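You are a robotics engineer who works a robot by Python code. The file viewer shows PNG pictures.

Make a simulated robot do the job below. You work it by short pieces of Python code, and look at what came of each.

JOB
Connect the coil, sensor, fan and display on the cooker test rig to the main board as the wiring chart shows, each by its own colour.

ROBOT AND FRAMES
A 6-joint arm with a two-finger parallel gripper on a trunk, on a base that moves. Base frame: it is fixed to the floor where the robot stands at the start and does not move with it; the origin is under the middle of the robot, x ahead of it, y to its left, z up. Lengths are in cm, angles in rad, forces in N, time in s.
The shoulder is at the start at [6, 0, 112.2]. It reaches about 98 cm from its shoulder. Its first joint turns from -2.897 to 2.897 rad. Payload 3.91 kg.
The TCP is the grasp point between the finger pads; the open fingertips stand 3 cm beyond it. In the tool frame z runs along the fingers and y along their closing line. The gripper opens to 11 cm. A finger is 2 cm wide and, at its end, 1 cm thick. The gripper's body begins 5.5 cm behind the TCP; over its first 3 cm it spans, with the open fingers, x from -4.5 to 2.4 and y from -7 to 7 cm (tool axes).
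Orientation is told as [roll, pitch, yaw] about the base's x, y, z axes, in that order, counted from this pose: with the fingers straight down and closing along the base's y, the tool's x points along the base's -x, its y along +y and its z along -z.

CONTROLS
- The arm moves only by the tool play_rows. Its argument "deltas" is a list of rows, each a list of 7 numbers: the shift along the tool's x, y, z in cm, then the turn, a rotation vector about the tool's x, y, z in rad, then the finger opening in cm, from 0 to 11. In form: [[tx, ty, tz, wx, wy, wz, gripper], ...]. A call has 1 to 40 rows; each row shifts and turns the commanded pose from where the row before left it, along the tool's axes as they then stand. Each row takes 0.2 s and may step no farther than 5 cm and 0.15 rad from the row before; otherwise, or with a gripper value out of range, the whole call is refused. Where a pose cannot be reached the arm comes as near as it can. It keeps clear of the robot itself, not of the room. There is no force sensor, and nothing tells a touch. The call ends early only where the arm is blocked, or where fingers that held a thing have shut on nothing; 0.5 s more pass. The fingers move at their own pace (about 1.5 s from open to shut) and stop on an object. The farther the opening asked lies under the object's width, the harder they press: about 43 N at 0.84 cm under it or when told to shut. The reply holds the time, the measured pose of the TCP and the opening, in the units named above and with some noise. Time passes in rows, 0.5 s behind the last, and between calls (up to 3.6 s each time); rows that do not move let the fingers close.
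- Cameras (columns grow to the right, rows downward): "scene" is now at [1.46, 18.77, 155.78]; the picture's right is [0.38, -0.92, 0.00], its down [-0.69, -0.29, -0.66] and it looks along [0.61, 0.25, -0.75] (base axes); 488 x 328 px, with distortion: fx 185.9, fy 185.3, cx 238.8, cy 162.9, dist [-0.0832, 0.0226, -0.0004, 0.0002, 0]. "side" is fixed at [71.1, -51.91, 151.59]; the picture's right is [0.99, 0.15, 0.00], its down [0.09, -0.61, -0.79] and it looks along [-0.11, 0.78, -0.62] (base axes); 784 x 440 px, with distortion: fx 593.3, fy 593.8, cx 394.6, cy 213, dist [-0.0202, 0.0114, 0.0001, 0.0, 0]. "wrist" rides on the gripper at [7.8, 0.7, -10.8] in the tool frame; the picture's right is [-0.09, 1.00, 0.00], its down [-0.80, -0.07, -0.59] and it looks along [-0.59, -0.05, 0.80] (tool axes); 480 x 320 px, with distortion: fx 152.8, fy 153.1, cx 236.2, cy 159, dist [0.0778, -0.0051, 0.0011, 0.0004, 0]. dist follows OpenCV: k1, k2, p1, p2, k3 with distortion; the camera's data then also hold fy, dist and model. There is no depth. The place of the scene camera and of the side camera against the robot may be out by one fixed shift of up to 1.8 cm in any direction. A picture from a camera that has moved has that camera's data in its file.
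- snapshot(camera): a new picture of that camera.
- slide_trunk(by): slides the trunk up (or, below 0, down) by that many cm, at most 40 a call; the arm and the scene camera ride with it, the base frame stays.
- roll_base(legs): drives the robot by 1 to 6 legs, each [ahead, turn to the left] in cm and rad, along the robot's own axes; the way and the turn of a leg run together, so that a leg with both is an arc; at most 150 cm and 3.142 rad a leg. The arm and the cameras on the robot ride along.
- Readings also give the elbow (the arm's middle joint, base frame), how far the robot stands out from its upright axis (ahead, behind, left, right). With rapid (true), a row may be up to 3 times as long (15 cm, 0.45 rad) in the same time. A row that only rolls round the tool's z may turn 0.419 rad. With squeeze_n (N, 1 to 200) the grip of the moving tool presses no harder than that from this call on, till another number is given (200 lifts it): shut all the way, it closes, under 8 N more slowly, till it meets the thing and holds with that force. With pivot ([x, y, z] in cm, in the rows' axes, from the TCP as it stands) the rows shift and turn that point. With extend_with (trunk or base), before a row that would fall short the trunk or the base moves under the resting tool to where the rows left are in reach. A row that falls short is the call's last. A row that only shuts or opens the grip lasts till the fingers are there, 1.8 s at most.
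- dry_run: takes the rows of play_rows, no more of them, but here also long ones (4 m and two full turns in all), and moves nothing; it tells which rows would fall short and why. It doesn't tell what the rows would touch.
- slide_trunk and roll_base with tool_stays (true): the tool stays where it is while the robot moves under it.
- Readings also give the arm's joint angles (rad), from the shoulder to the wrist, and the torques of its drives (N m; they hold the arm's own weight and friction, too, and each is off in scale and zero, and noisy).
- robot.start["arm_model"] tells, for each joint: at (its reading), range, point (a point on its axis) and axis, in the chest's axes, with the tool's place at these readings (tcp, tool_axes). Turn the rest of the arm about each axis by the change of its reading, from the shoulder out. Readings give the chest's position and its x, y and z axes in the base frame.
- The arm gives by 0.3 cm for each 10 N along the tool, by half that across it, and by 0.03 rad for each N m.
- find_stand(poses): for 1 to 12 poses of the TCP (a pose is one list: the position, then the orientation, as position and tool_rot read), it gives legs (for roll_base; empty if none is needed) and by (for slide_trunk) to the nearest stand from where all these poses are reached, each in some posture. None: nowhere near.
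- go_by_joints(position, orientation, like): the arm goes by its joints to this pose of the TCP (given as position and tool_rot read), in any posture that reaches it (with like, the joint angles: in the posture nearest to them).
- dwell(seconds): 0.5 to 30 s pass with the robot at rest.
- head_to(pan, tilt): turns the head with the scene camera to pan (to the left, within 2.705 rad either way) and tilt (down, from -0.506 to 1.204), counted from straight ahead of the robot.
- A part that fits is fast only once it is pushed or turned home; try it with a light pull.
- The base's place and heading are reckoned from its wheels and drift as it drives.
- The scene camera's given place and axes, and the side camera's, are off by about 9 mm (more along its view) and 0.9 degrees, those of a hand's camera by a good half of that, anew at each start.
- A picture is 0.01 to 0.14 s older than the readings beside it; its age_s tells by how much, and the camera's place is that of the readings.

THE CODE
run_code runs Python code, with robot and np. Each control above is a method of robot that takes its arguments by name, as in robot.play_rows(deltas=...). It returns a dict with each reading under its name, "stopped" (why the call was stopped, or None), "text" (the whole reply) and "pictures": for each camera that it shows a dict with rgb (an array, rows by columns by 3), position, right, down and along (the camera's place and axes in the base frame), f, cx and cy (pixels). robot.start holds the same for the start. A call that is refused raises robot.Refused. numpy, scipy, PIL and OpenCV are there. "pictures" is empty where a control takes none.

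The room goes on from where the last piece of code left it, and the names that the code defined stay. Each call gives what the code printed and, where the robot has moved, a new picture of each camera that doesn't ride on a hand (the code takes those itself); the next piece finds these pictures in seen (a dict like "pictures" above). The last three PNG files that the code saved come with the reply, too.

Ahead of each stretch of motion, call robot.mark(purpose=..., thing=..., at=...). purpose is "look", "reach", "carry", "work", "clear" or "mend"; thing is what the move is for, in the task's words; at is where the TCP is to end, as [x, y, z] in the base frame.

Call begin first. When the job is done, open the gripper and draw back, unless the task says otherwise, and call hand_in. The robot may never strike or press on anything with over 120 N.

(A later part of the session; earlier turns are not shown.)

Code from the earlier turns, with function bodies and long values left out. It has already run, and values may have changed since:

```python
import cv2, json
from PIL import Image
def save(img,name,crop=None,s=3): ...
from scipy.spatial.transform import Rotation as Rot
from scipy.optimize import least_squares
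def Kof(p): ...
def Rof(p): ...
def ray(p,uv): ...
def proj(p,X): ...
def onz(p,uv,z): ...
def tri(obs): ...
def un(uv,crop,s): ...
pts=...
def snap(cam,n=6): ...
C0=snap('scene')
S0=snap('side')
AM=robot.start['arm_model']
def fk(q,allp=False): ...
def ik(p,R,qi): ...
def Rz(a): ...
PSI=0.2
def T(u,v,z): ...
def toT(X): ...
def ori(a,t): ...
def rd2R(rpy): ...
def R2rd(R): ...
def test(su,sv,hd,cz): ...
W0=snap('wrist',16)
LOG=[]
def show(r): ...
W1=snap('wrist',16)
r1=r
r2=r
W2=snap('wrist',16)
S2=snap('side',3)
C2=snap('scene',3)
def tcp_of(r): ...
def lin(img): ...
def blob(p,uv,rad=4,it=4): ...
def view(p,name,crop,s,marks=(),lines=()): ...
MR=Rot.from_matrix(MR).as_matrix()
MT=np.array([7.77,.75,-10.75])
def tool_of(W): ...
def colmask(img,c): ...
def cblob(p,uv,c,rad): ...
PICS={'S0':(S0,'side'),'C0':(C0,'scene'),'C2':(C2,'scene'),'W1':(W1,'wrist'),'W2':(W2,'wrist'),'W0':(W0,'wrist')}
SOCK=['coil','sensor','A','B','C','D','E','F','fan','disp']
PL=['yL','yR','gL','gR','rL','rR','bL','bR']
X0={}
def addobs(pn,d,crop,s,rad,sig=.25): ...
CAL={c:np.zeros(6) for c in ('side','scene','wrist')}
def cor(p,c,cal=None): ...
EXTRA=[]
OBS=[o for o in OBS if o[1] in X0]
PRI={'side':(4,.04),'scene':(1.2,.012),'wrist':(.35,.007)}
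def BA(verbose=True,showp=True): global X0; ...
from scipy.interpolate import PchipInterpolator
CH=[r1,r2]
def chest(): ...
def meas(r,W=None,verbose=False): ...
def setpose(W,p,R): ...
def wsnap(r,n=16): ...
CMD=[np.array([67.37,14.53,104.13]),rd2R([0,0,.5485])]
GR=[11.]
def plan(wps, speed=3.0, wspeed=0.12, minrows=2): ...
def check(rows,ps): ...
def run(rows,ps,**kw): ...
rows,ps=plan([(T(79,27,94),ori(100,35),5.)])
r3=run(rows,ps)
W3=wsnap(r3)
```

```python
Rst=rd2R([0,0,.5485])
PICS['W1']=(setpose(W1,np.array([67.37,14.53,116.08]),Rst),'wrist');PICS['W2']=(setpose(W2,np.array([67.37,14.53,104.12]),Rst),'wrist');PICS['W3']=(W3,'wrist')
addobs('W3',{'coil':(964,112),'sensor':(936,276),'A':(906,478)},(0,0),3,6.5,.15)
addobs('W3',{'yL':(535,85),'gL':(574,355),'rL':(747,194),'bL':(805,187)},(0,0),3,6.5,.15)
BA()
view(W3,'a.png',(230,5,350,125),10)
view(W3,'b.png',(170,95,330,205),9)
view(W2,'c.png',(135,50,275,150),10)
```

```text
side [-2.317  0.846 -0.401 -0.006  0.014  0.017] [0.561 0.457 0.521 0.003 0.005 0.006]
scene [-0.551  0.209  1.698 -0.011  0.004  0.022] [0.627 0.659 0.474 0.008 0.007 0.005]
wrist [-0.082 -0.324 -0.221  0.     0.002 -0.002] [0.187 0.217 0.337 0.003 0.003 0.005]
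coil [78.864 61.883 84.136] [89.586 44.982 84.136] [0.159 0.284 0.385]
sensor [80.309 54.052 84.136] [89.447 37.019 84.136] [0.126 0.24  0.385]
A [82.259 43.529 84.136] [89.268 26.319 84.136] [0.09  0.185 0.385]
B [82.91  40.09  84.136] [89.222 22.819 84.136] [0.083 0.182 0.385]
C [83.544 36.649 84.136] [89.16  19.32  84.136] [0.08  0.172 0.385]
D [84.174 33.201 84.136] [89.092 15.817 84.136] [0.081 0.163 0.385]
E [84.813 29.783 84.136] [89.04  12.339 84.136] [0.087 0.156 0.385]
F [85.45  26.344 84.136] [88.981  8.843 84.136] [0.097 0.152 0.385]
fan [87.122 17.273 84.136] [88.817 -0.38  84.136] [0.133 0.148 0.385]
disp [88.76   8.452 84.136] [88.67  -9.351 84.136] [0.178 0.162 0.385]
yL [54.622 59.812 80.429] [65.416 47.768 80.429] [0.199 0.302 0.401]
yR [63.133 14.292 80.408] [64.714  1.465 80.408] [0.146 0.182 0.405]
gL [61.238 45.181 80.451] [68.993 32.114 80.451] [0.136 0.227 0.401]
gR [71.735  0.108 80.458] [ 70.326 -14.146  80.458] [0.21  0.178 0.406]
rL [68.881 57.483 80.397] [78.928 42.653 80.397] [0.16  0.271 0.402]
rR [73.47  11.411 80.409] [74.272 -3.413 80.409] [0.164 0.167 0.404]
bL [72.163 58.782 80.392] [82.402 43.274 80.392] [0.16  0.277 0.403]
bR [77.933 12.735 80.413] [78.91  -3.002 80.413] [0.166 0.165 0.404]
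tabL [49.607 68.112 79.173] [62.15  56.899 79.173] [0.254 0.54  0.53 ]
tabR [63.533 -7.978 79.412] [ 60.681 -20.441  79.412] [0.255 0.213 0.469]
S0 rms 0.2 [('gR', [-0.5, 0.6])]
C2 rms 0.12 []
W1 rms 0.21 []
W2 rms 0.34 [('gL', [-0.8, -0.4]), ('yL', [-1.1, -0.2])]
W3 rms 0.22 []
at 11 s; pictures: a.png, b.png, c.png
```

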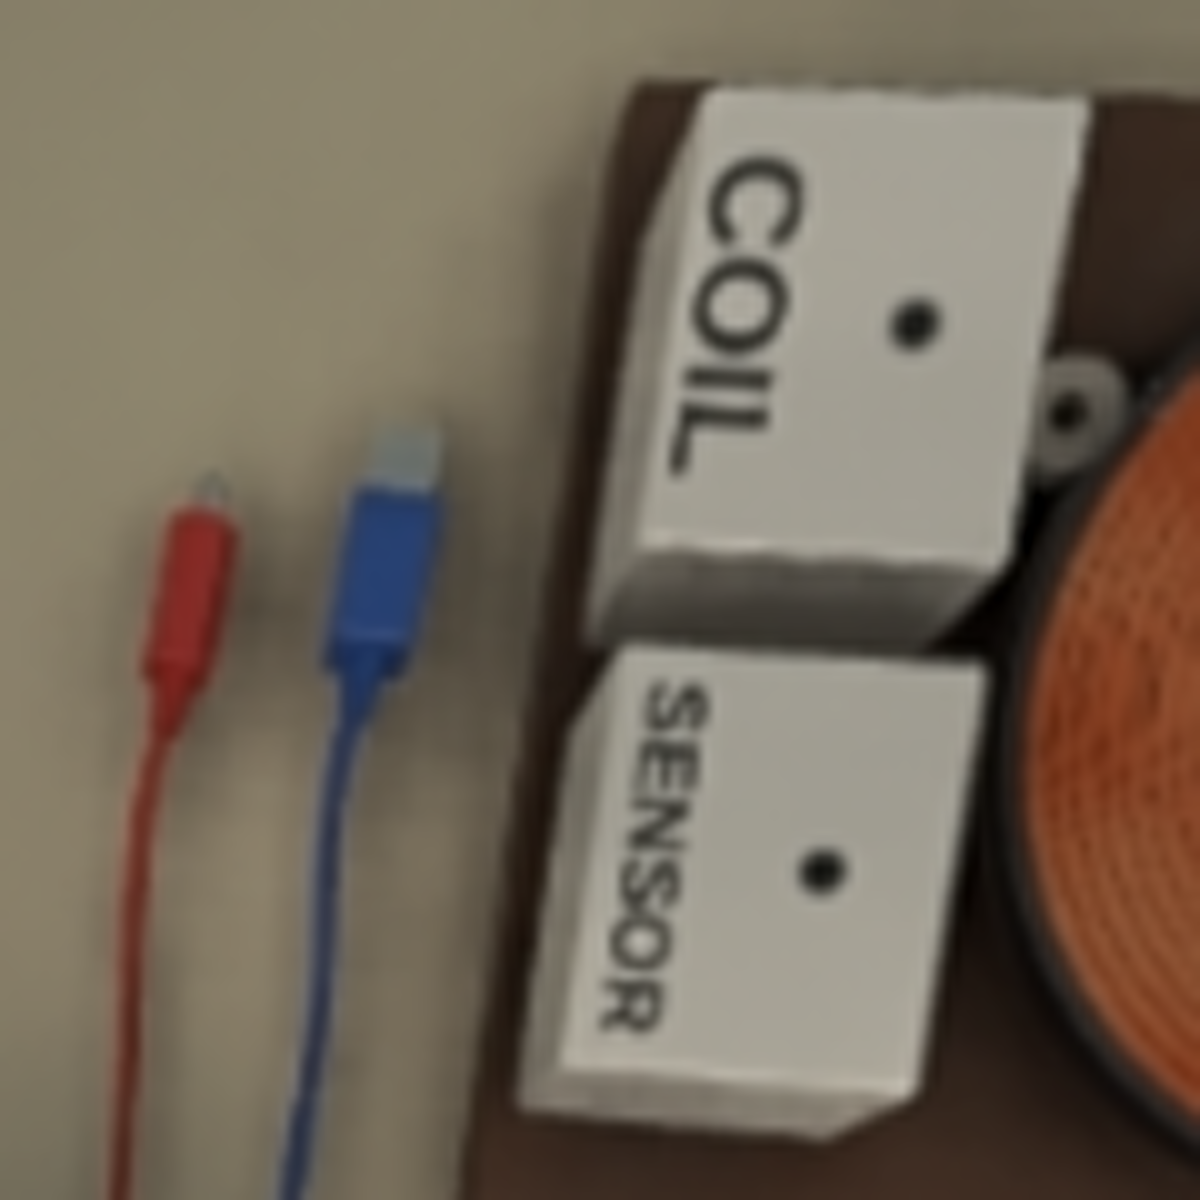

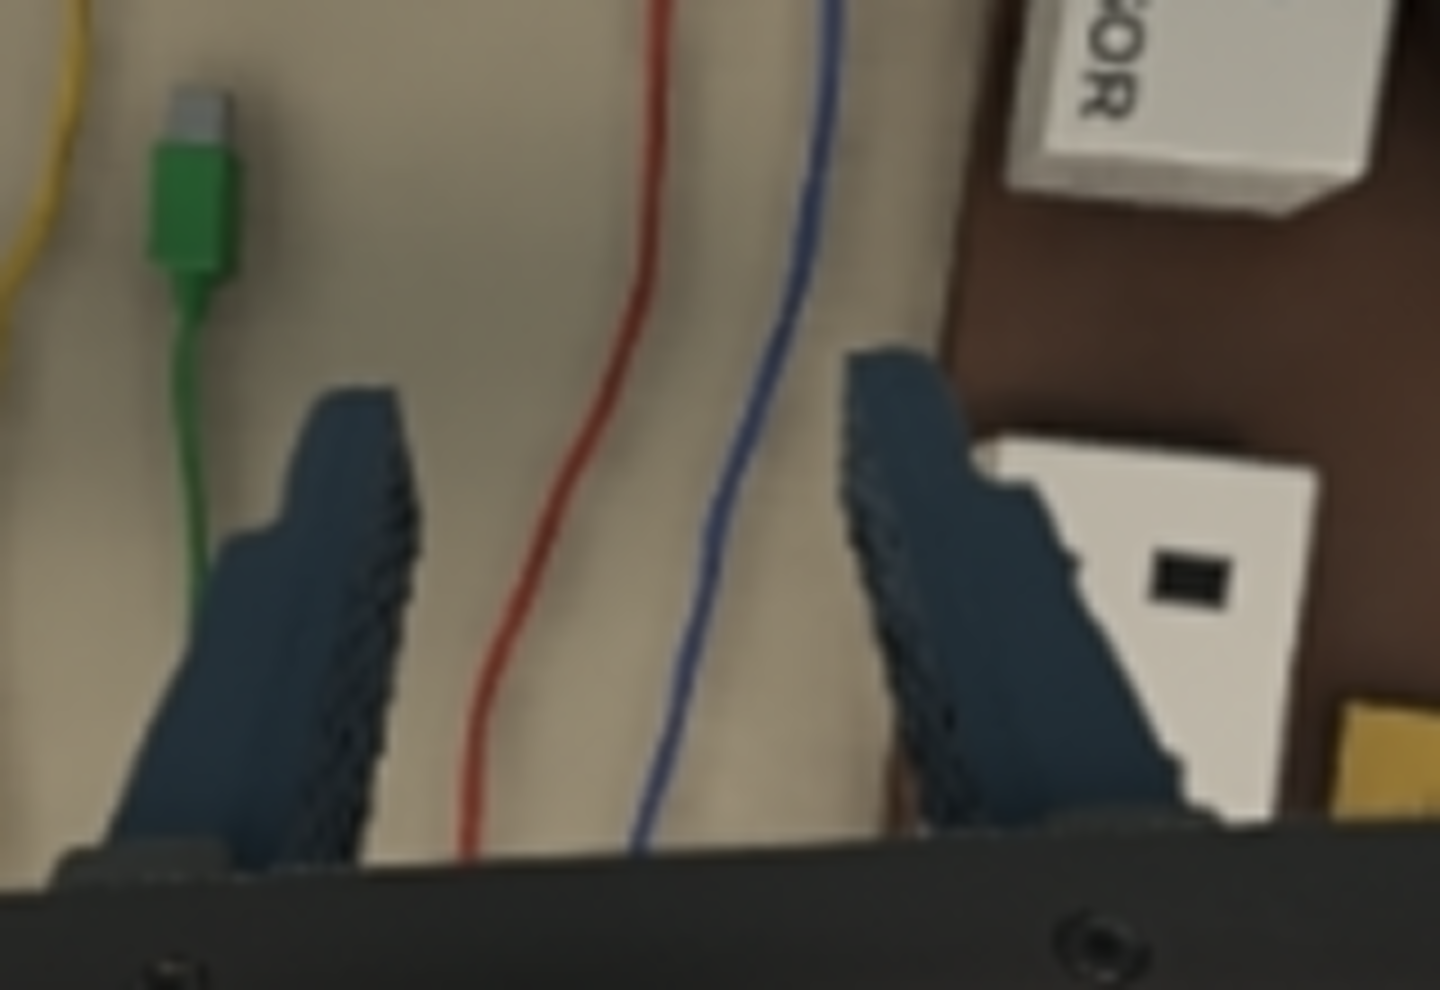

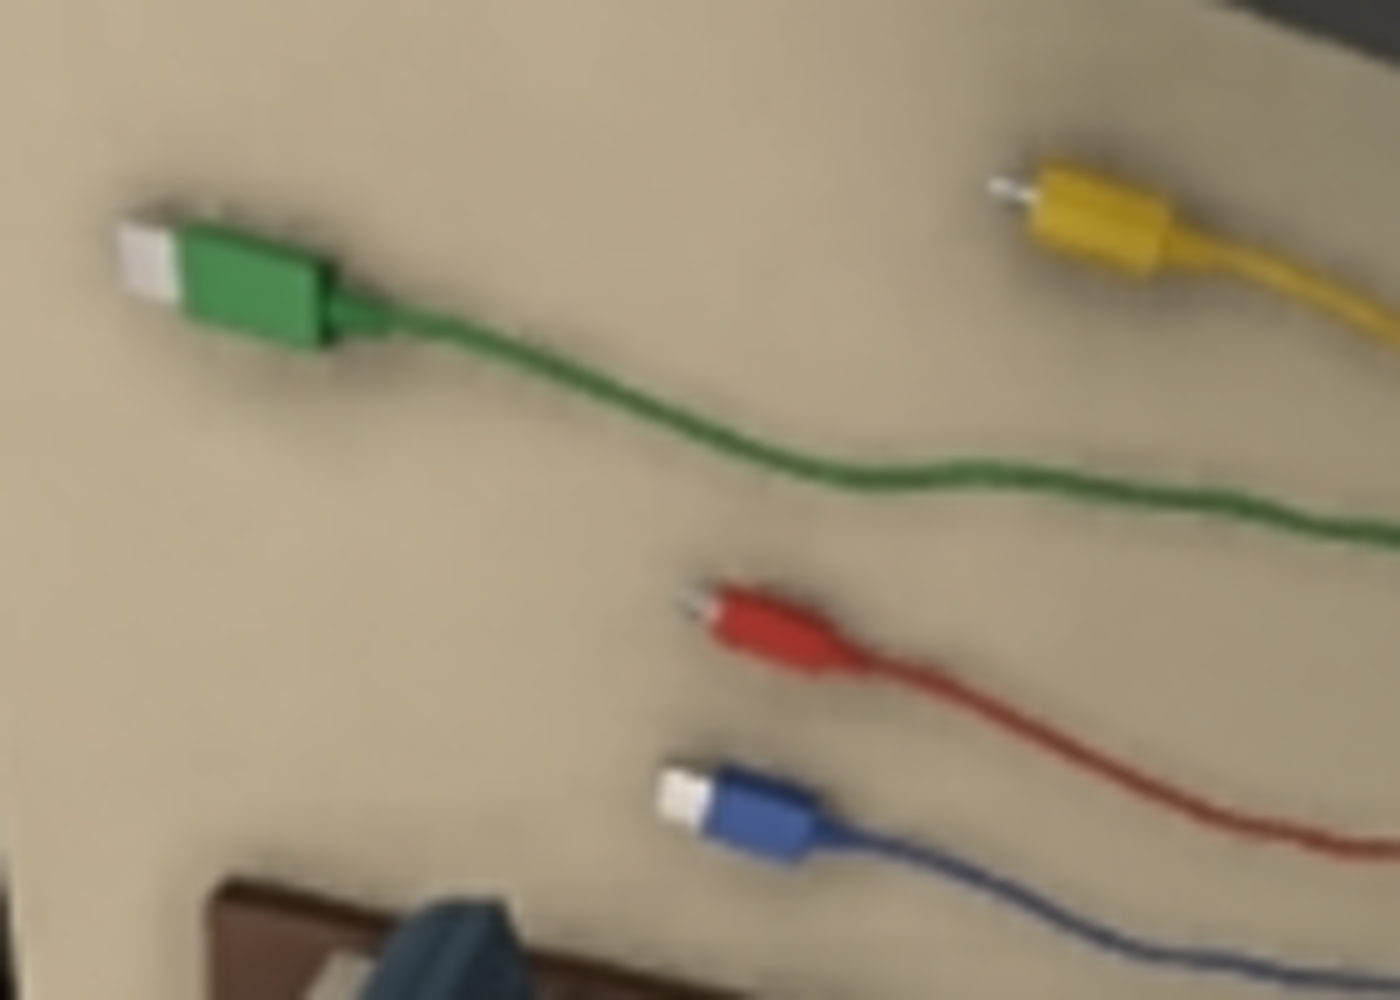

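```python
def gam(p,g=.6):
    q=dict(p);q['rgb']=(255*(p['img']/255)**g).astype(np.uint8);return q
a=view(gam(W2),None,(160,125,200,165),18);b=view(gam(W2),None,(280,125,320,165),18)
c=view(gam(W3),None,(190,125,230,165),18);d=view(gam(W3),None,(250,125,290,165),18)
Image.fromarray(np.vstack([np.hstack([a,b]),np.hstack([c,d])])).save('a.png')
def toolpts(pose,L): return pose[0]+np.array(L,float)@pose[1].T
tp=[(x,y,3) for x in(-1,1) for y in(-6.51,-5.51,5.51,6.51)]+[(x,y,z) for x in(-2.3,2.3) for y in(-6,6) for z in(-5.5,-7.3)]
view(gam(S2),'b.png',(405,110,495,230),11,marks=proj(cor(S2,'side'),toolpts(PICS['W2'][0]['tool'],tp)))
view(gam(W2),'c.png',(100,120,400,250),5,marks=proj(cor(*PICS['W2']),toolpts(PICS['W2'][0]['tool'],tp)))
```

```text
at 11 s; pictures: a.png, b.png, c.png
```

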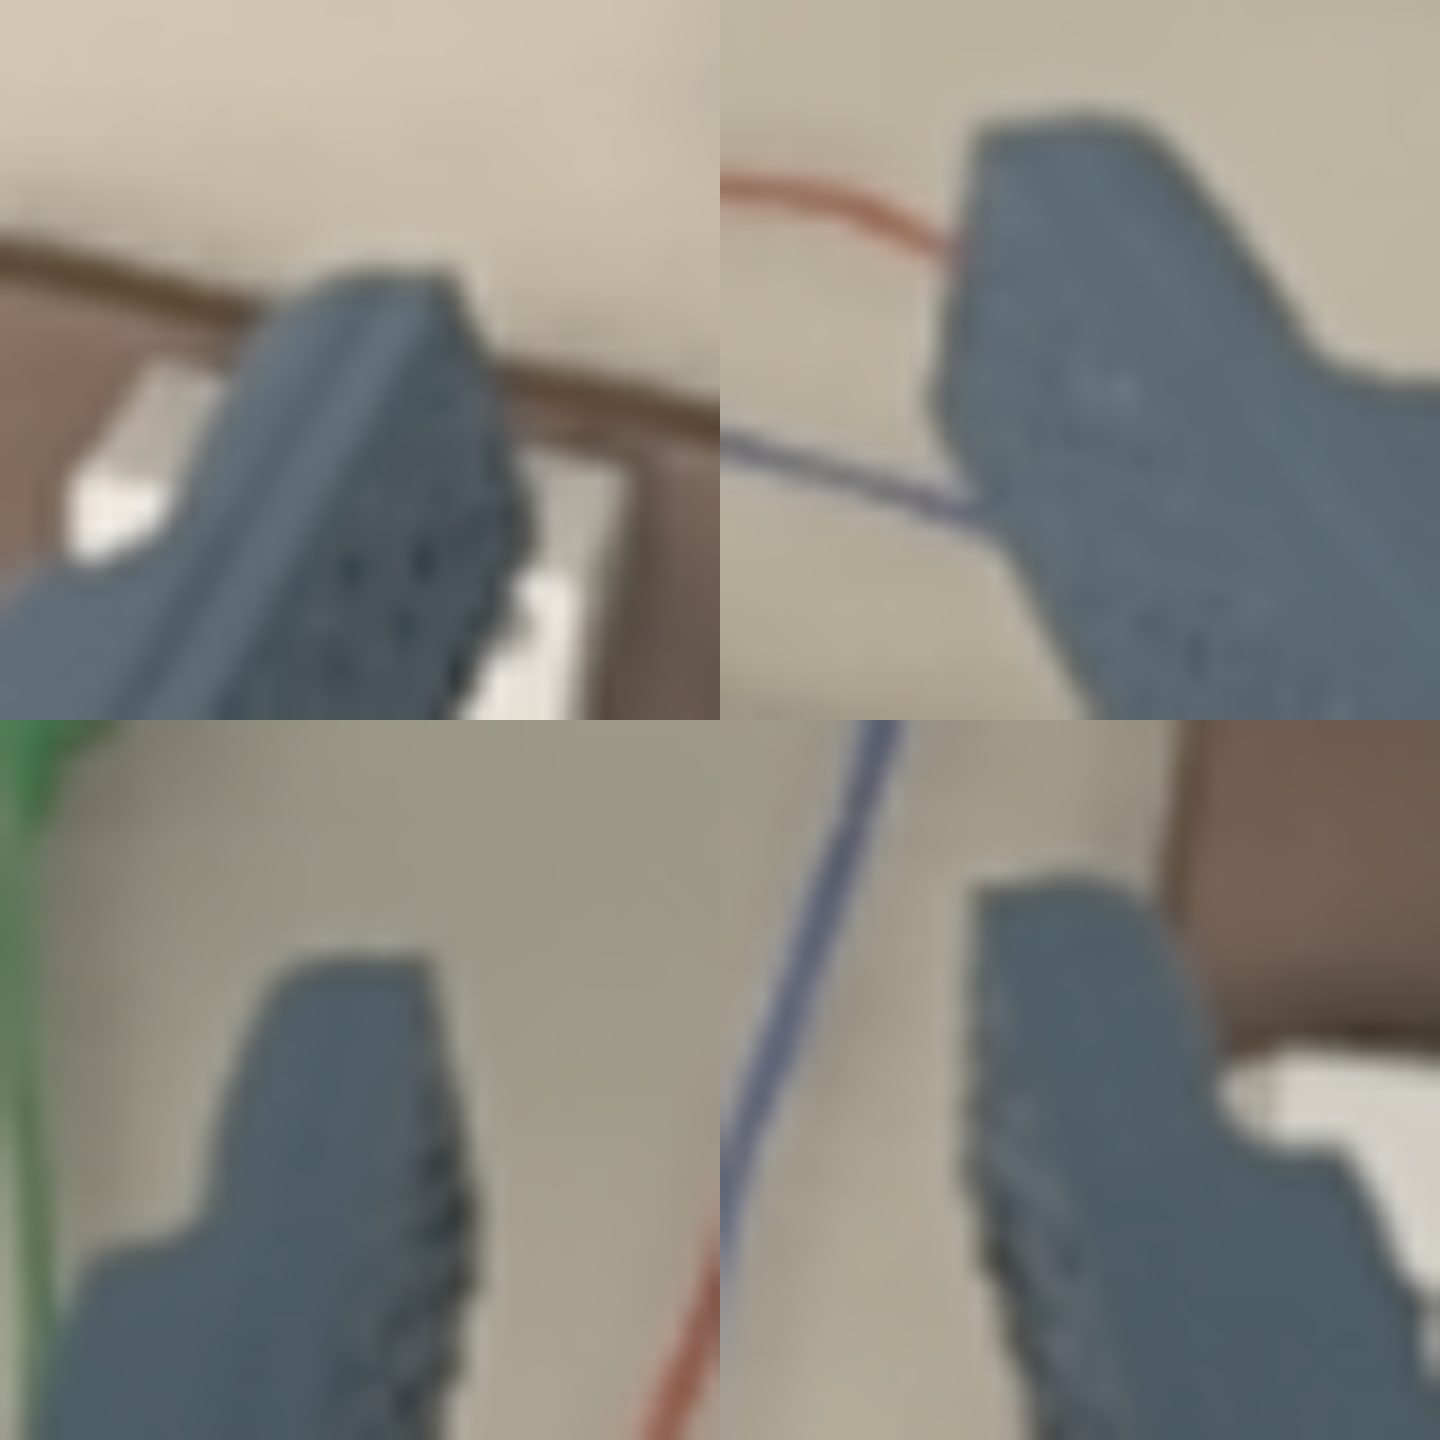

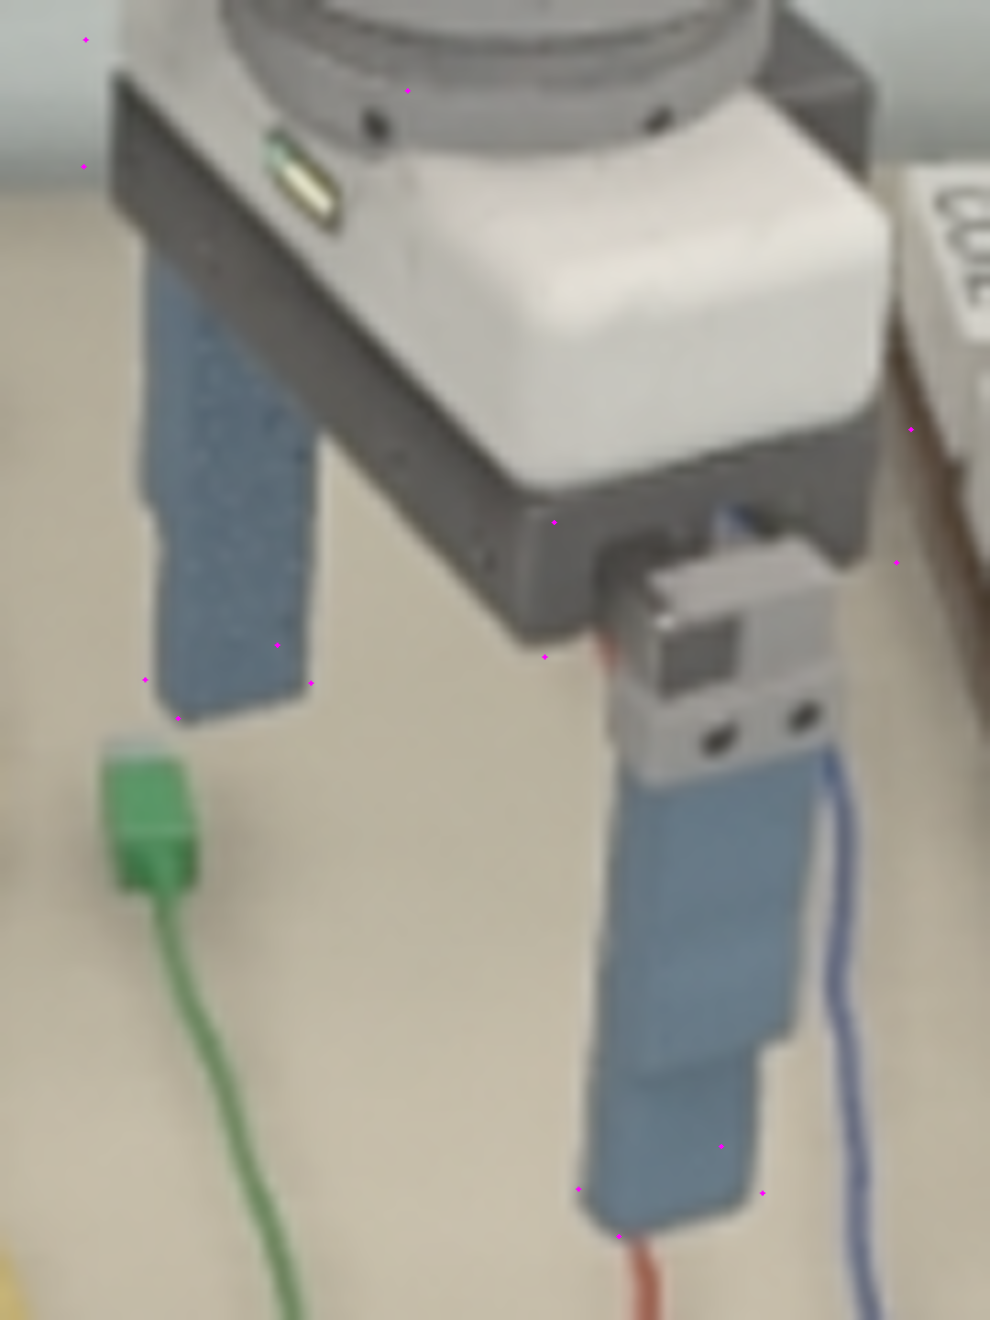

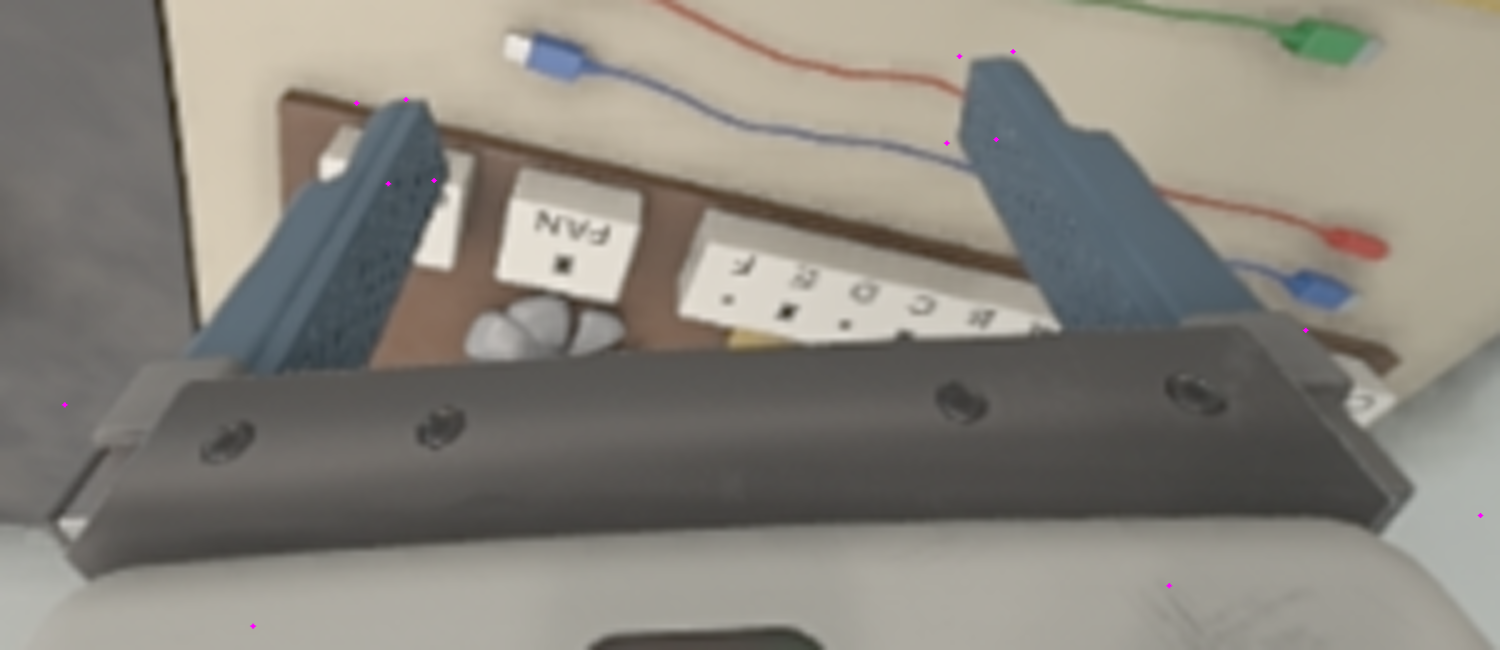

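```python
WT=setpose(W2,np.zeros(3),np.eye(3))
FO=[((.9,-5.51,3),un((455,266),(160,125),18)),((-.9,-5.51,3),un((540,520),(160,125),18)),((.9,5.51,3),un((255,124),(280,125),18)),((-.9,5.51,3),un((208,410),(280,125),18)),
((.9,-2.505,3),un((433,235),(190,125),18)),((-.9,-2.505,3),un((482,500),(190,125),18)),((.9,2.505,3),un((252,162),(250,125),18)),((-.9,2.505,3),un((240,445),(250,125),18))]
SC=[un(a,(100,120),5) for a in[(228,442),(441,428),(961,402),(1196,394)]]
SCn=[Rof(WT).T@ray(WT,a)[1] for a in SC]
FS=[((.9,5.51,3),(183,724)),((-.9,5.51,3),(306,694)),((.9,-6.3,3),(620,1241)),((-.9,-6.3,3),(742,1210))]
def screws(cal):
    c=cor(WT,'wrist',cal);D=np.array(SCn)@Rof(c).T;return c['position']+D*((2.3-c['position'][0])/D[:,:1])
def ex1(cal,X):
    c=cor(WT,'wrist',cal);e=(proj(c,[a for a,b in FO])-np.array([b for a,b in FO]))/np.array([.3,.6])
    s=screws(cal)
    e2=(proj(cor(S2,'side',cal),toolpts(PICS['W2'][0]['tool'],[a for a,b in FS]))-np.array([un(b,(405,110),11) for a,b in FS]))/.7
    return np.r_[e.ravel(),(s[:,2]-s[:,2].mean())/.03,(s[0,1]+s[3,1])/.05,(s[1,1]+s[2,1])/.05,e2.ravel()]
EXTRA[:]=[ex1]
BA();print(ex1(CAL,X0));print(screws(CAL))
zs=X0['A'][2]
c3=cor(W3,'wrist');s0=cor(S0,'side')
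for a in[(703,87),(1091,97),(1008,568),(637,548),(620,642),(988,660),(917,1092),(560,1066)]: print(toT(onz(c3,un(a,(230,5),10),zs)))
for a in[(42,72),(234,68),(449,583),(222,597),(266,703),(494,692),(578,896),(334,908),(368,988),(613,978),(712,1210),(446,1224)]: print(toT(onz(s0,un(a,(500,165),7),zs)))
for a in[(1153,549),(1232,556),(1225,608),(1147,601)]: print('A',toT(onz(c3,un(a,(170,95),9),zs)))
```

```text
side [-1.861  0.655 -0.962 -0.007  0.009  0.012] [0.171 0.178 0.306 0.002 0.002 0.003]
scene [-0.222  0.114  1.387 -0.01   0.001  0.016] [0.59  0.629 0.264 0.007 0.007 0.003]
wrist [-0.493 -0.247 -0.429 -0.001  0.009 -0.008] [0.018 0.038 0.042 0.002 0.001 0.002]
coil [78.537 61.757 84.441] [89.241 44.923 84.441] [0.051 0.101 0.1  ]
sensor [80.037 53.938 84.441] [89.158 36.962 84.441] [0.042 0.069 0.1  ]
A [82.064 43.431 84.441] [89.056 26.262 84.441] [0.037 0.041 0.099]
B [82.756 39.99  84.441] [89.051 22.752 84.441] [0.047 0.07  0.1  ]
C [83.418 36.555 84.441] [89.017 19.253 84.441] [0.049 0.067 0.1  ]
D [84.076 33.113 84.441] [88.978 15.749 84.441] [0.052 0.064 0.1  ]
E [84.742 29.691 84.441] [88.952 12.263 84.441] [0.055 0.06  0.1  ]
F [85.407 26.258 84.441] [88.921  8.767 84.441] [0.06  0.057 0.1  ]
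fan [87.153 17.201 84.441] [88.833 -0.456 84.441] [0.076 0.055 0.1  ]
disp [88.866  8.392 84.441] [88.762 -9.43  84.441] [0.096 0.07  0.1  ]
yL [54.329 59.481 80.692] [65.063 47.502 80.692] [0.088 0.151 0.125]
yR [63.202 14.018 80.689] [64.727  1.182 80.689] [0.08  0.085 0.129]
gL [61.061 44.927 80.717] [68.77  31.901 80.717] [0.074 0.109 0.122]
gR [71.912 -0.071 80.735] [ 70.465 -14.356  80.735] [0.099 0.085 0.127]
rL [68.599 57.284 80.674] [78.612 42.513 80.674] [0.081 0.127 0.129]
rR [73.55  11.231 80.691] [74.316 -3.606 80.691] [0.097 0.09  0.128]
bL [71.87  58.614 80.669] [82.082 43.167 80.669] [0.082 0.13  0.13 ]
bR [78.003 12.591 80.694] [78.95  -3.156 80.694] [0.105 0.096 0.128]
tabL [49.213 67.709 79.495] [61.684 56.582 79.495] [0.121 0.407 0.325]
tabR [63.773 -8.205 79.627] [ 60.872 -20.711  79.627] [0.131 0.109 0.198]
S0 rms 0.23 [('tabR', [1.1, -0.0])]
C2 rms 0.11 []
W1 rms 0.22 [('tabR', [0.3, -0.9])]
W2 rms 0.37 [('gL', [-0.7, -0.4]), ('yL', [-1.4, -0.1])]
W3 rms 0.34 [('yL', [-0.8, -0.7])]
[-0.29  -0.057 -0.648  0.505 -0.073  0.193  0.013 -0.576  0.969 -0.376  0.908 -0.592 -1.681  0.571 -1.131 -0.586  0.412 -0.027 -0.303 -0.082 -0.089
 -0.331  0.607  0.328  0.137  0.173 -1.124 -0.805 -0.225 -1.727]
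[[ 2.3   -4.469 -6.293]
 [ 2.3   -2.453 -6.306]
 [ 2.3    2.436 -6.315]
 [ 2.3    4.464 -6.308]]
[85.614 48.052 84.441]
[91.187 48.046 84.441]
[91.173 41.559 84.441]
[85.635 41.591 84.441]
[85.58  40.201 84.441]
[91.106 40.223 84.441]
[91.065 33.695 84.441]
[85.549 33.665 84.441]
[85.633 28.493 84.441]
[91.09  28.295 84.441]
[90.85   6.529 84.441]
[85.246  6.434 84.441]
[85.362  2.73  84.441]
[90.798  2.705 84.441]
[90.705 -3.876 84.441]
[85.191 -3.837 84.441]
[85.292 -6.228 84.441]
[90.698 -6.334 84.441]
[ 90.68  -12.769  84.441]
[ 85.11  -12.722  84.441]
A [88.344 26.749 84.441]
A [89.716 26.772 84.441]
A [89.708 25.829 84.441]
A [88.351 25.803 84.441]
at 11 s; pictures: none, as the robot has not moved
```

```python
from scipy.special import ndtr
from scipy.spatial import ConvexHull
from scipy.ndimage import gaussian_filter
def cover(poly,GX,GY,sg):
    h=poly[ConvexHull(poly,qhull_options='QJ').vertices];e=np.roll(h,-1,0)-h;L=np.linalg.norm(e,axis=1);k=L>1e-6;h=h[k];e=e[k]/L[k,None]
    d=e[:,0,None]*(GY-h[:,1,None])-e[:,1,None]*(GX-h[:,0,None])
    if len(h)==4:
        F=ndtr(d/sg);return np.clip(F[0]+F[2]-1,0,1)*np.clip(F[1]+F[3]-1,0,1)
    return ndtr(d.min(0)/sg)
# plug frame: origin on the body's front face, axis 0 to the tip, 1 across the width, 2 the thickness
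def boxfaces(a0,a1,w,h):
    V=np.array([[a,y,z] for a in(a0,a1) for y in(-w/2,w/2) for z in(-h/2,h/2)])
    return [(V[i],np.array(n,float)) for i,n in[([0,1,2,3],(-1,0,0)),([4,5,6,7],(1,0,0)),([0,1,4,5],(0,-1,0)),([2,3,6,7],(0,1,0)),([0,2,4,6],(0,0,-1)),([1,3,5,7],(0,0,1))]]
def ring(a,r,n=16): t=np.arange(n)*2*np.pi/n;return np.c_[np.full(n,a),r*np.cos(t),r*np.sin(t)]
def parts(kind,D,o,R,cam):
    w=lambda V:proj(cam,o+V@R.T);c=R.T@(cam['position']-o);out=[]
    if kind=='flat':
        L,W,H,Lm,Wm,Hm=D
        for nm,b in(('body',boxfaces(-L,0,W,H)),('metal',boxfaces(0,Lm,Wm,Hm))):
            out.append((nm,[w(V) for V,n in b if n@(c-V.mean(0))>0]))
    else:
        L,W,Lm,Wm=D
        out=[('body',[w(np.vstack([ring(-L,W/2),ring(0,W/2)]))]),('metal',[w(np.vstack([ring(0,Wm/2),ring(Lm,Wm/2)]))])]
        if c[0]>0: out.insert(1,('cap',[w(ring(0,W/2))]))
    rel=('relief',[w(np.vstack([ring(-L,.36),ring(-L-1.3,.22)]))])
    if c[0]<0: out=out[::-1]
    return out+[rel] if c[0]<-L else [rel]+out
def roi(kind,D,o,R,cam,pad=4,back=.5,mask=None):
    L=D[0];H=D[2] if kind=='flat' else D[1]*.85;Lm=D[3] if kind=='flat' else D[2]
    m=np.zeros(cam['img'].shape[:2],np.uint8)
    V=np.vstack([f[0] for f in boxfaces(-L-back,Lm,D[1],H)]);cv2.fillConvexPoly(m,cv2.convexHull(np.round(proj(cam,o+V@R.T)).astype(np.int32)),1)
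    m=cv2.dilate(m,cv2.getStructuringElement(cv2.MORPH_ELLIPSE,(2*pad+1,2*pad+1)))
    if mask is not None: m=m*mask
    GY,GX=np.nonzero(m);return GX.astype(float),GY.astype(float),cam['img'][GY,GX].astype(float)
YC=np.array([[.299,.587,.114],[-.169,-.331,.5],[.5,-.419,-.081]])
def render_res(kind,D,o,R,cam,ro,sg=(.55,.9)):
    GX,GY,I=ro;I=I@YC.T;ps=parts(kind,D,o,R,cam);x=(GX-GX.mean())/10;y=(GY-GY.mean())/10;res=[]
    for s,chs,wt in((sg[0],[0],1),(sg[1],[1,2],1.5)):
        allp=np.vstack([p for n,pl in ps if n=='body' for p in pl]);sz=np.ptp(allp,axis=0).min()
        sh=cover(allp,GX,GY,sz*.3)
        B=[np.ones_like(x),x,y,x*x,x*y,y*y,sh,sh*x,sh*y]
        for n,pl in ps:
            cs=[cover(p,GX,GY,s) for p in pl];t=np.sum(cs,0);cs=[c/np.maximum(t,1) for c in cs];t=np.minimum(t,1)
            B=[b*(1-t) for b in B]+cs
            if n=='body' or kind!='flat': B+=[t*x,t*y]
        B=np.array(B).T;co=np.linalg.solve(B.T@B+1e-4*np.eye(B.shape[1]),B.T@I[:,chs]);res.append(wt*(B@co-I[:,chs]).ravel())
    return np.concatenate(res)
def flatR(a): return Rz(np.radians(a)+PSI)
def outline(kind,D,o,R,cam):
    Ls=[]
    for n,pl in parts(kind,D,o,R,cam):
        for p in pl: h=p[ConvexHull(p,qhull_options='QJ').vertices];Ls.append(np.vstack([h,h[:1]]))
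    return Ls
def tile(ims,name,nc=3):
    h=max(i.shape[0] for i in ims);w=max(i.shape[1] for i in ims);nr=-(-len(ims)//nc);A=np.zeros((h*nr,w*min(nc,len(ims)),3),np.uint8)
    for k,i in enumerate(ims): A[k//nc*h:k//nc*h+i.shape[0],k%nc*w:k%nc*w+i.shape[1]]=i
    Image.fromarray(A).save(name)
def pview(kind,D,o,R,cam,half=24,s=10,lines=True):
    c=proj(cam,o-R[:,0]*.9).round().astype(int);return view(cam,None,(c[0]-half,c[1]-half,c[0]+half,c[1]+half),s,lines=outline(kind,D,o,R,cam) if lines else ())
def fit_table(kind,D,o,a,cams,freeD=False,zsig=1,masks=None):
    D=np.array(D,float);D0=D.copy();z0=o[2]
    for it in range(2):
        ros=[roi(kind,D,o,flatR(a),c,mask=masks[i] if masks else None) for i,c in enumerate(cams)]
        def f(x):
            oo=o+x[:3];aa=a+x[3]*20;DD=D+x[4:4+len(D)] if freeD else D;sh=x[4+len(D):].reshape(-1,2) if freeD else np.zeros((len(cams),2))
            return np.concatenate([render_res(kind,DD,oo,flatR(aa),c,(r[0]+s[0]*5,r[1]+s[1]*5,r[2]))/5 for c,r,s in zip(cams,ros,sh)]+[[(oo[2]-z0)/zsig],(DD-D0)/.3,sh.ravel()*20])
        s=least_squares(f,np.zeros(4+(len(D)+2*len(cams))*freeD),diff_step=None,loss='soft_l1',max_nfev=30)
        o=o+s.x[:3];a=a+s.x[3]*20
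        if freeD: D=D+s.x[4:4+len(D)]
    return o,a,D,np.sqrt(np.mean(s.fun**2))*5
DF=np.array([2.6,1.6,1.0,1.2,1.2,.5]);DR=np.array([2.6,1.2,1.0,.35])
cw=lambda n:cor(*PICS[n])
ims=[];FIT={}
for k,a,cs in[('gL',95,['S0','W3']),('bL',90,['S0','W3']),('gR',270,['S0','W2']),('bR',270,['S0','W2']),('rL',90,['S0','W3']),('yR',270,['S0','W2'])]:
    kind='flat' if k[0] in'gb' else 'round';cams=[cw(n) for n in cs]
    o,a,D,e=fit_table(kind,DF if kind=='flat' else DR,X0[k]+flatR(a)[:,0]*1.3,a,cams,True,.05);print(k,toT(o),round(a,1),D,e);FIT[k]=(o,a,D)
    ims+=[pview(kind,D,o,flatR(a),c,20,9) for c in cams]
tile(ims,'a.png',4)
```

```text
gL [68.708 33.051 80.674] 92.0 [2.643 1.486 1.125 1.224 1.215 0.52 ] 2.9421129982663614
bL [82.154 44.286 80.647] 85.4 [2.629 1.543 1.065 1.234 1.113 0.36 ] 3.218224828147342
gR [ 70.538 -15.687  80.57 ] 272.9 [2.56  1.501 1.165 1.035 1.21  0.608] 4.179577815874901
bR [78.81  -4.404 80.731] 267.0 [2.566 1.522 1.039 1.089 1.264 0.542] 5.215073363650368
rL [78.726 43.606 80.658] 84.5 [2.494 1.298 0.776 0.598] 3.620876821645447
yR [64.726 -0.125 80.697] 270.8 [2.444 1.169 0.792 0.087] 3.3914177132100183
at 11 s; pictures: a.png
```

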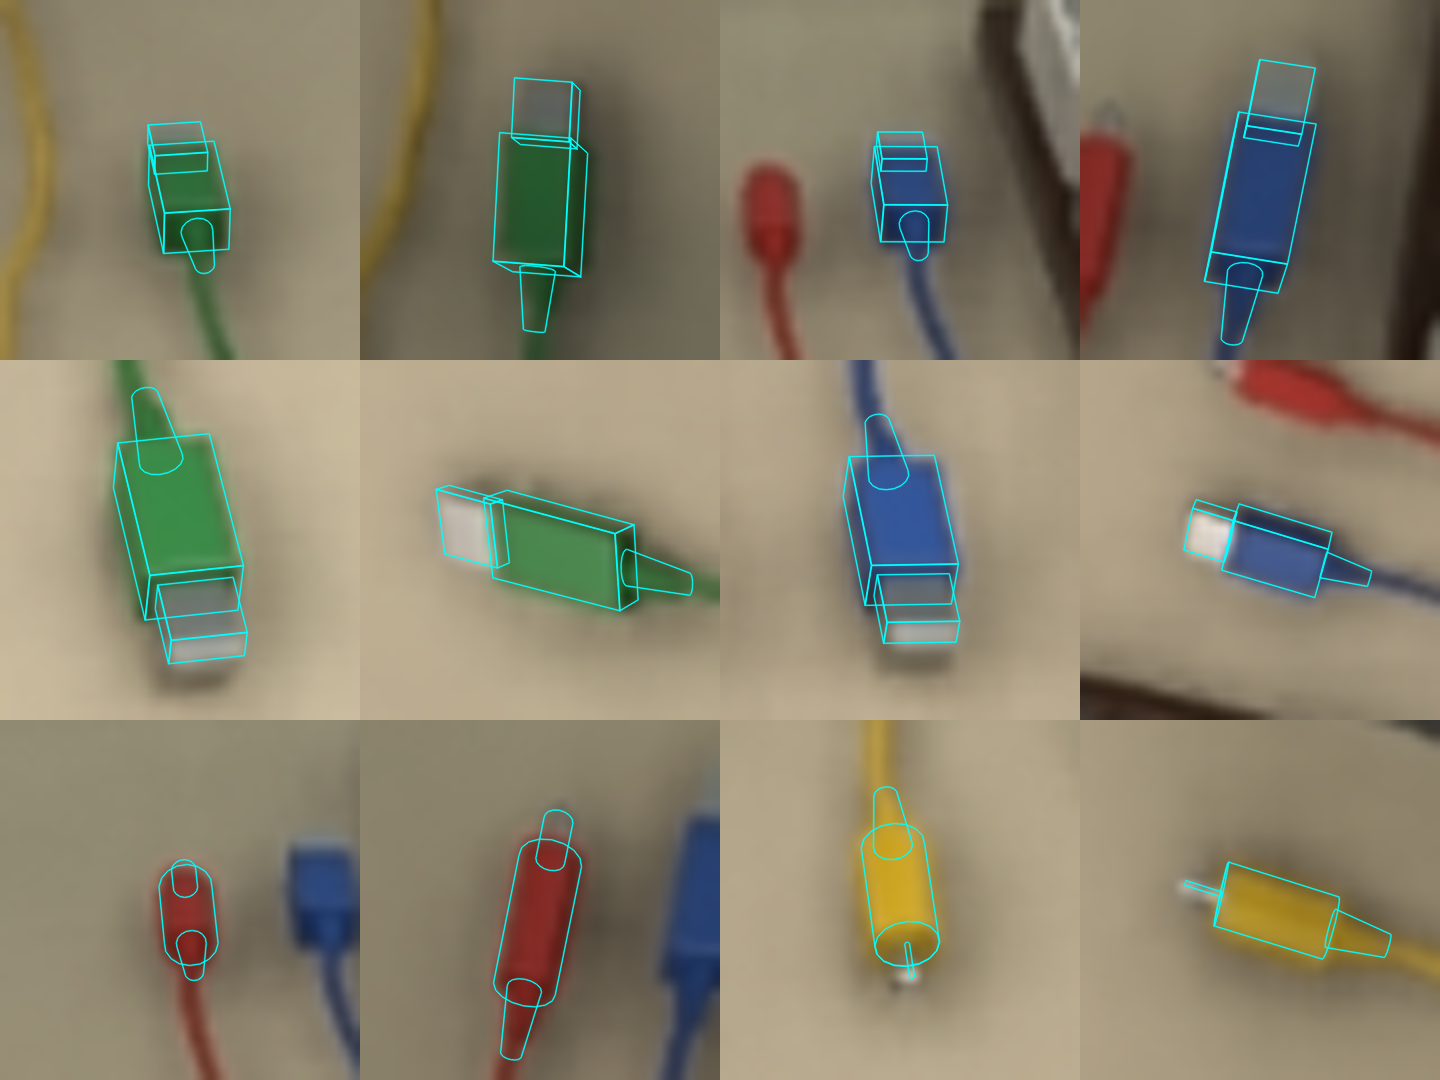

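```python
DF=np.array([2.6,1.5,1.1,1.15,1.2,.5]);DR=np.array([2.5,1.2,.8,.42]);ZT=80.12
Z=np.array([0,0,1.])
def grasp_pose(o,a,th,back=1.7,gap=.15):
    R=ori(a,th);c=o-flatR(a)[:,0]*back;c[2]=ZT+gap
    return c+.95*R[:,0],R
def tcp(tip,R): return [round(float(x),2) for x in tip-3*R[:,2]]
o,a,_=FIT['bL'];g,Rg=grasp_pose(o,a,46)
rows,ps=plan([(g+2.5*Z,Rg,2.7)],speed=2.5);check(rows,ps)
robot.mark(purpose='reach',thing='blue lead, left plug',at=tcp(g,Rg))
r4=run(rows,ps)
W4=wsnap(r4);S4=snap('side',3);C4=snap('scene',3);PICS['W4']=(W4,'wrist')
view(W4,'a.png',(100,0,400,220),5,marks=proj(cw('W4'),[X0[k] for k in('coil','sensor','rL','bL','yL')]),lines=outline('flat',DF,o,flatR(a),cw('W4')))
```

```text
rows 10 max dq [0.03 0.04 0.   0.02 0.1  0.05 0.04] min [-0.11  0.41  0.    1.83  0.78  0.67  0.9 ] max [0.13 0.71 0.   1.9  1.42 0.96 1.12]
every row is in reach
{'stopped': None, 'time': 13.1, 'position': [72.15, 56.7, 85.49], 'tool_rot': [0.003, 0.803, -1.445], 'opening': 2.66, 'joint angles': [-0.112, 0.714, 0.0, 1.819, 1.419, 0.675, 0.899], 'joint torques': [-0.35, -19.41, -0.61, -5.05, 0.4, 0.4, 0.01], 'robot x, y, heading': [26.67, 5.93, 0.545], 'chest position': [26.79, 6.18, 100.18]}
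   read -cmd [ 0.076  0.138 -0.047] [-0.    -0.002  0.003]
   fk -cmd [ 0.118  0.097 -0.008] [ 0.    -0.003  0.005]
   cam -cmd [ 0.029  0.173 -0.019] [-0.002 -0.001  0.005]
at 13 s; pictures: scene, side, a.png
```

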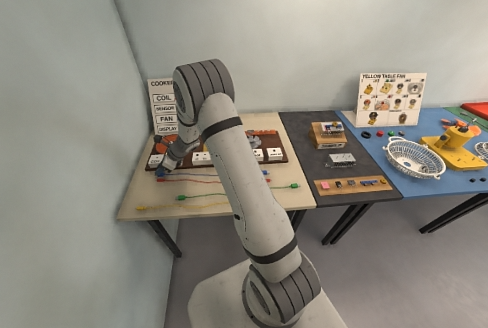

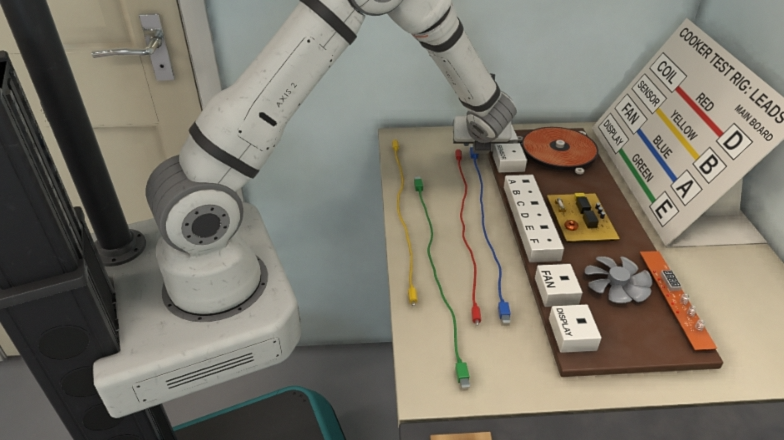

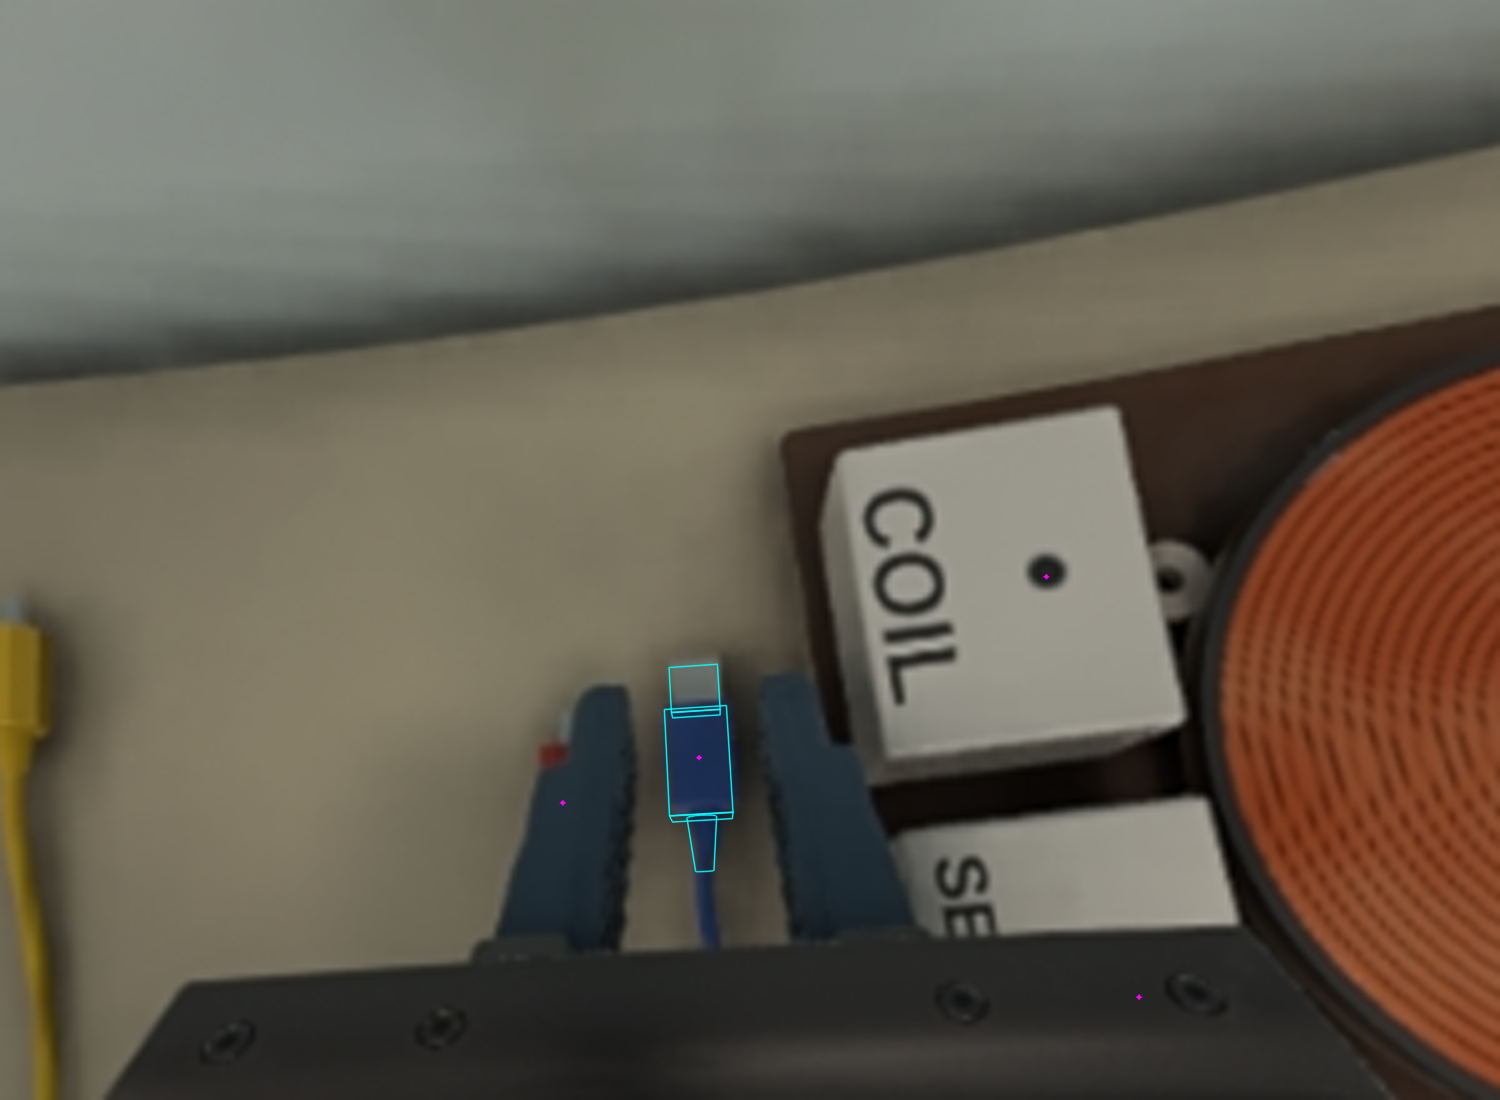

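```python
from scipy.ndimage import map_coordinates
def edgepts(cam,A,B,n=12,rng=2.5,t0=.12,t1=.88,ming=8):
    g=cam['img']@YC[0];out=[]
    for t in np.linspace(t0,t1,n):
        p=proj(cam,A+(B-A)*t);d=proj(cam,A+(B-A)*(t+.01))-p;d/=np.linalg.norm(d);nn=np.array([-d[1],d[0]])
        if not(4<p[0]<g.shape[1]-5 and 4<p[1]<g.shape[0]-5): continue
        s=np.arange(-rng-1,rng+1.01,.1);pr=np.mean([map_coordinates(g,((p+k*d)+s[:,None]*nn).T[::-1],order=3,prefilter=False) for k in(-.5,0,.5)],0)
        gr=np.abs(np.gradient(pr,.1));i=10+np.argmax(gr[10:-10])
        if gr[i]>ming and 10<i<len(s)-11:
            w=np.clip(gr[i-10:i+11]-gr[i]*.6,0,None);out.append(p+nn*(w@s[i-10:i+11])/w.sum())
    return np.array(out)
BOX={'coil':(41.58,48.05),'sensor':(33.68,40.2),'main':(6.5,28.45),'fan':(-3.8,2.75),'disp':(-12.75,-6.25)}
def urow(v): return 88.84+v*.0088
for b,(v0,v1) in BOX.items():
    for i,(du,v) in enumerate([(-3.6,v1),(1.93,v1),(1.93,v0),(-3.6,v0)]): X0[f'top{b}{i}']=T(urow(v)+du,v,zs)
def corner_obs(pn,b,idx,frac=.6,sig=.2):
    cam=cw(pn);z=X0['A'][2]
    for i in idx:
        C=X0[f'top{b}{i}'];Ls=[]
        for j in((i+1)%4,(i-1)%4):
            E=X0[f'top{b}{j}']-C;E*=min(1,6.5/np.linalg.norm(E));P=edgepts(cam,C,C+E,12,2.,.1,frac,4)
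            if len(P)<8: break
            Q=np.array([onz(cam,p,z)[:2] for p in P]);n=np.array([-E[1],E[0]])/np.linalg.norm(E);Ls.append((n,np.median(Q@n)))
        else:
            xy=np.linalg.solve([l[0] for l in Ls],[l[1] for l in Ls]);OBS.append((pn,f'top{b}{i}',proj(cam,np.r_[xy,z]),sig))
for b in BOX: corner_obs('S0',b,range(4),sig=.25)
for b in('coil','sensor','main'): corner_obs('C2',b,[0,1,2,3],sig=.4)
corner_obs('W1','fan',range(4));corner_obs('W1','main',[1,2,3],.5);corner_obs('W1','disp',[0,1],.45);corner_obs('W2','fan',range(4));corner_obs('W2','main',[2,3])
corner_obs('W3','coil',range(4));corner_obs('W3','sensor',range(4));corner_obs('W3','main',[1]);corner_obs('W4','coil',range(4));corner_obs('W4','sensor',[1],.35)
OBS.append(('W4','coil',blob(W4,un((1046,571),(100,0),5),7),.12))
# plugs: front-face centres from the model fits, per picture
OBS=[o for o in OBS if o[1] not in PL and not o[1].startswith('tab')];X0.pop('tabL');X0.pop('tabR')
HEAD={'yL':90,'yR':270.8,'gL':92,'gR':272.9,'rL':84.5,'rR':270,'bL':85.4,'bR':267}
vis={'yL':['S0','W3','W4','C2'],'yR':['S0','W1','W2','C2'],'gL':['S0','W1','W2','W3','C2'],'gR':['S0','W1','W2'],'rL':['S0','W3','C2'],'rR':['S0','W1','W2','C2'],'bL':['S0','W3','W4','C2'],'bR':['S0','W1','W2','C2']}
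KD=lambda k:('flat',DF) if k[0] in'gb' else('round',DR)
for k in PL:
    o0=X0[k]+flatR(HEAD[k])[:,0]*1.2
    for n in vis[k]:
        o,a,D,e=fit_table(*KD(k),o0,HEAD[k],[cw(n)],False,.001);print(k,n,toT(o),round(a,1),round(e,1));OBS.append((n,k,proj(cw(n),o),.4 if n=='C2' else .25))
    X0[k]=o0
```

```text
yL S0 [65.174 48.093 80.692] 90.6 3.5
yL W3 [65.335 48.448 80.692] 88.7 3.2
yL W4 [65.449 48.69  80.692] 89.3 3.6
yL C2 [64.905 47.967 80.692] 92.8 2.2
yR S0 [64.682 -0.174 80.689] 271.1 4.0
yR W1 [64.704  0.015 80.689] 271.7 3.2
yR W2 [64.807 -0.106 80.689] 270.7 3.1
yR C2 [64.831  0.144 80.689] 276.1 2.7
gL S0 [68.645 32.922 80.717] 91.6 3.1
gL W1 [68.709 32.953 80.717] 91.7 2.6
gL W2 [68.726 32.949 80.717] 91.9 3.1
gL W3 [68.841 33.06  80.717] 92.6 2.5
gL C2 [68.569 33.163 80.717] 93.2 4.2
gR S0 [ 70.436 -15.784  80.735] 273.0 5.0
gR W1 [ 70.541 -15.618  80.735] 272.8 3.8
gR W2 [ 70.574 -15.564  80.735] 273.4 3.8
rL S0 [78.699 43.452 80.674] 83.4 4.7
rL W3 [78.74  43.611 80.674] 85.1 2.9
rL C2 [78.544 43.499 80.674] 82.8 7.5
rR S0 [74.199 -4.918 80.691] 265.4 5.3
rR W1 [74.299 -4.644 80.691] 267.1 4.0
rR W2 [74.325 -4.708 80.691] 267.0 3.9
rR C2 [74.403 -4.707 80.691] 266.1 7.5
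bL S0 [82.121 44.132 80.669] 85.3 4.3
bL W3 [82.147 44.274 80.669] 85.8 2.4
bL W4 [82.208 44.485 80.669] 86.5 2.1
bL C2 [81.985 44.049 80.669] 88.6 7.6
bR S0 [78.816 -4.413 80.694] 267.0 6.1
bR W1 [78.857 -4.328 80.694] 266.9 4.5
bR W2 [78.852 -4.29  80.694] 267.2 4.3
bR C2 [78.708 -4.276 80.694] 267.0 5.3
at 13 s; pictures: none, as the robot has not moved
```

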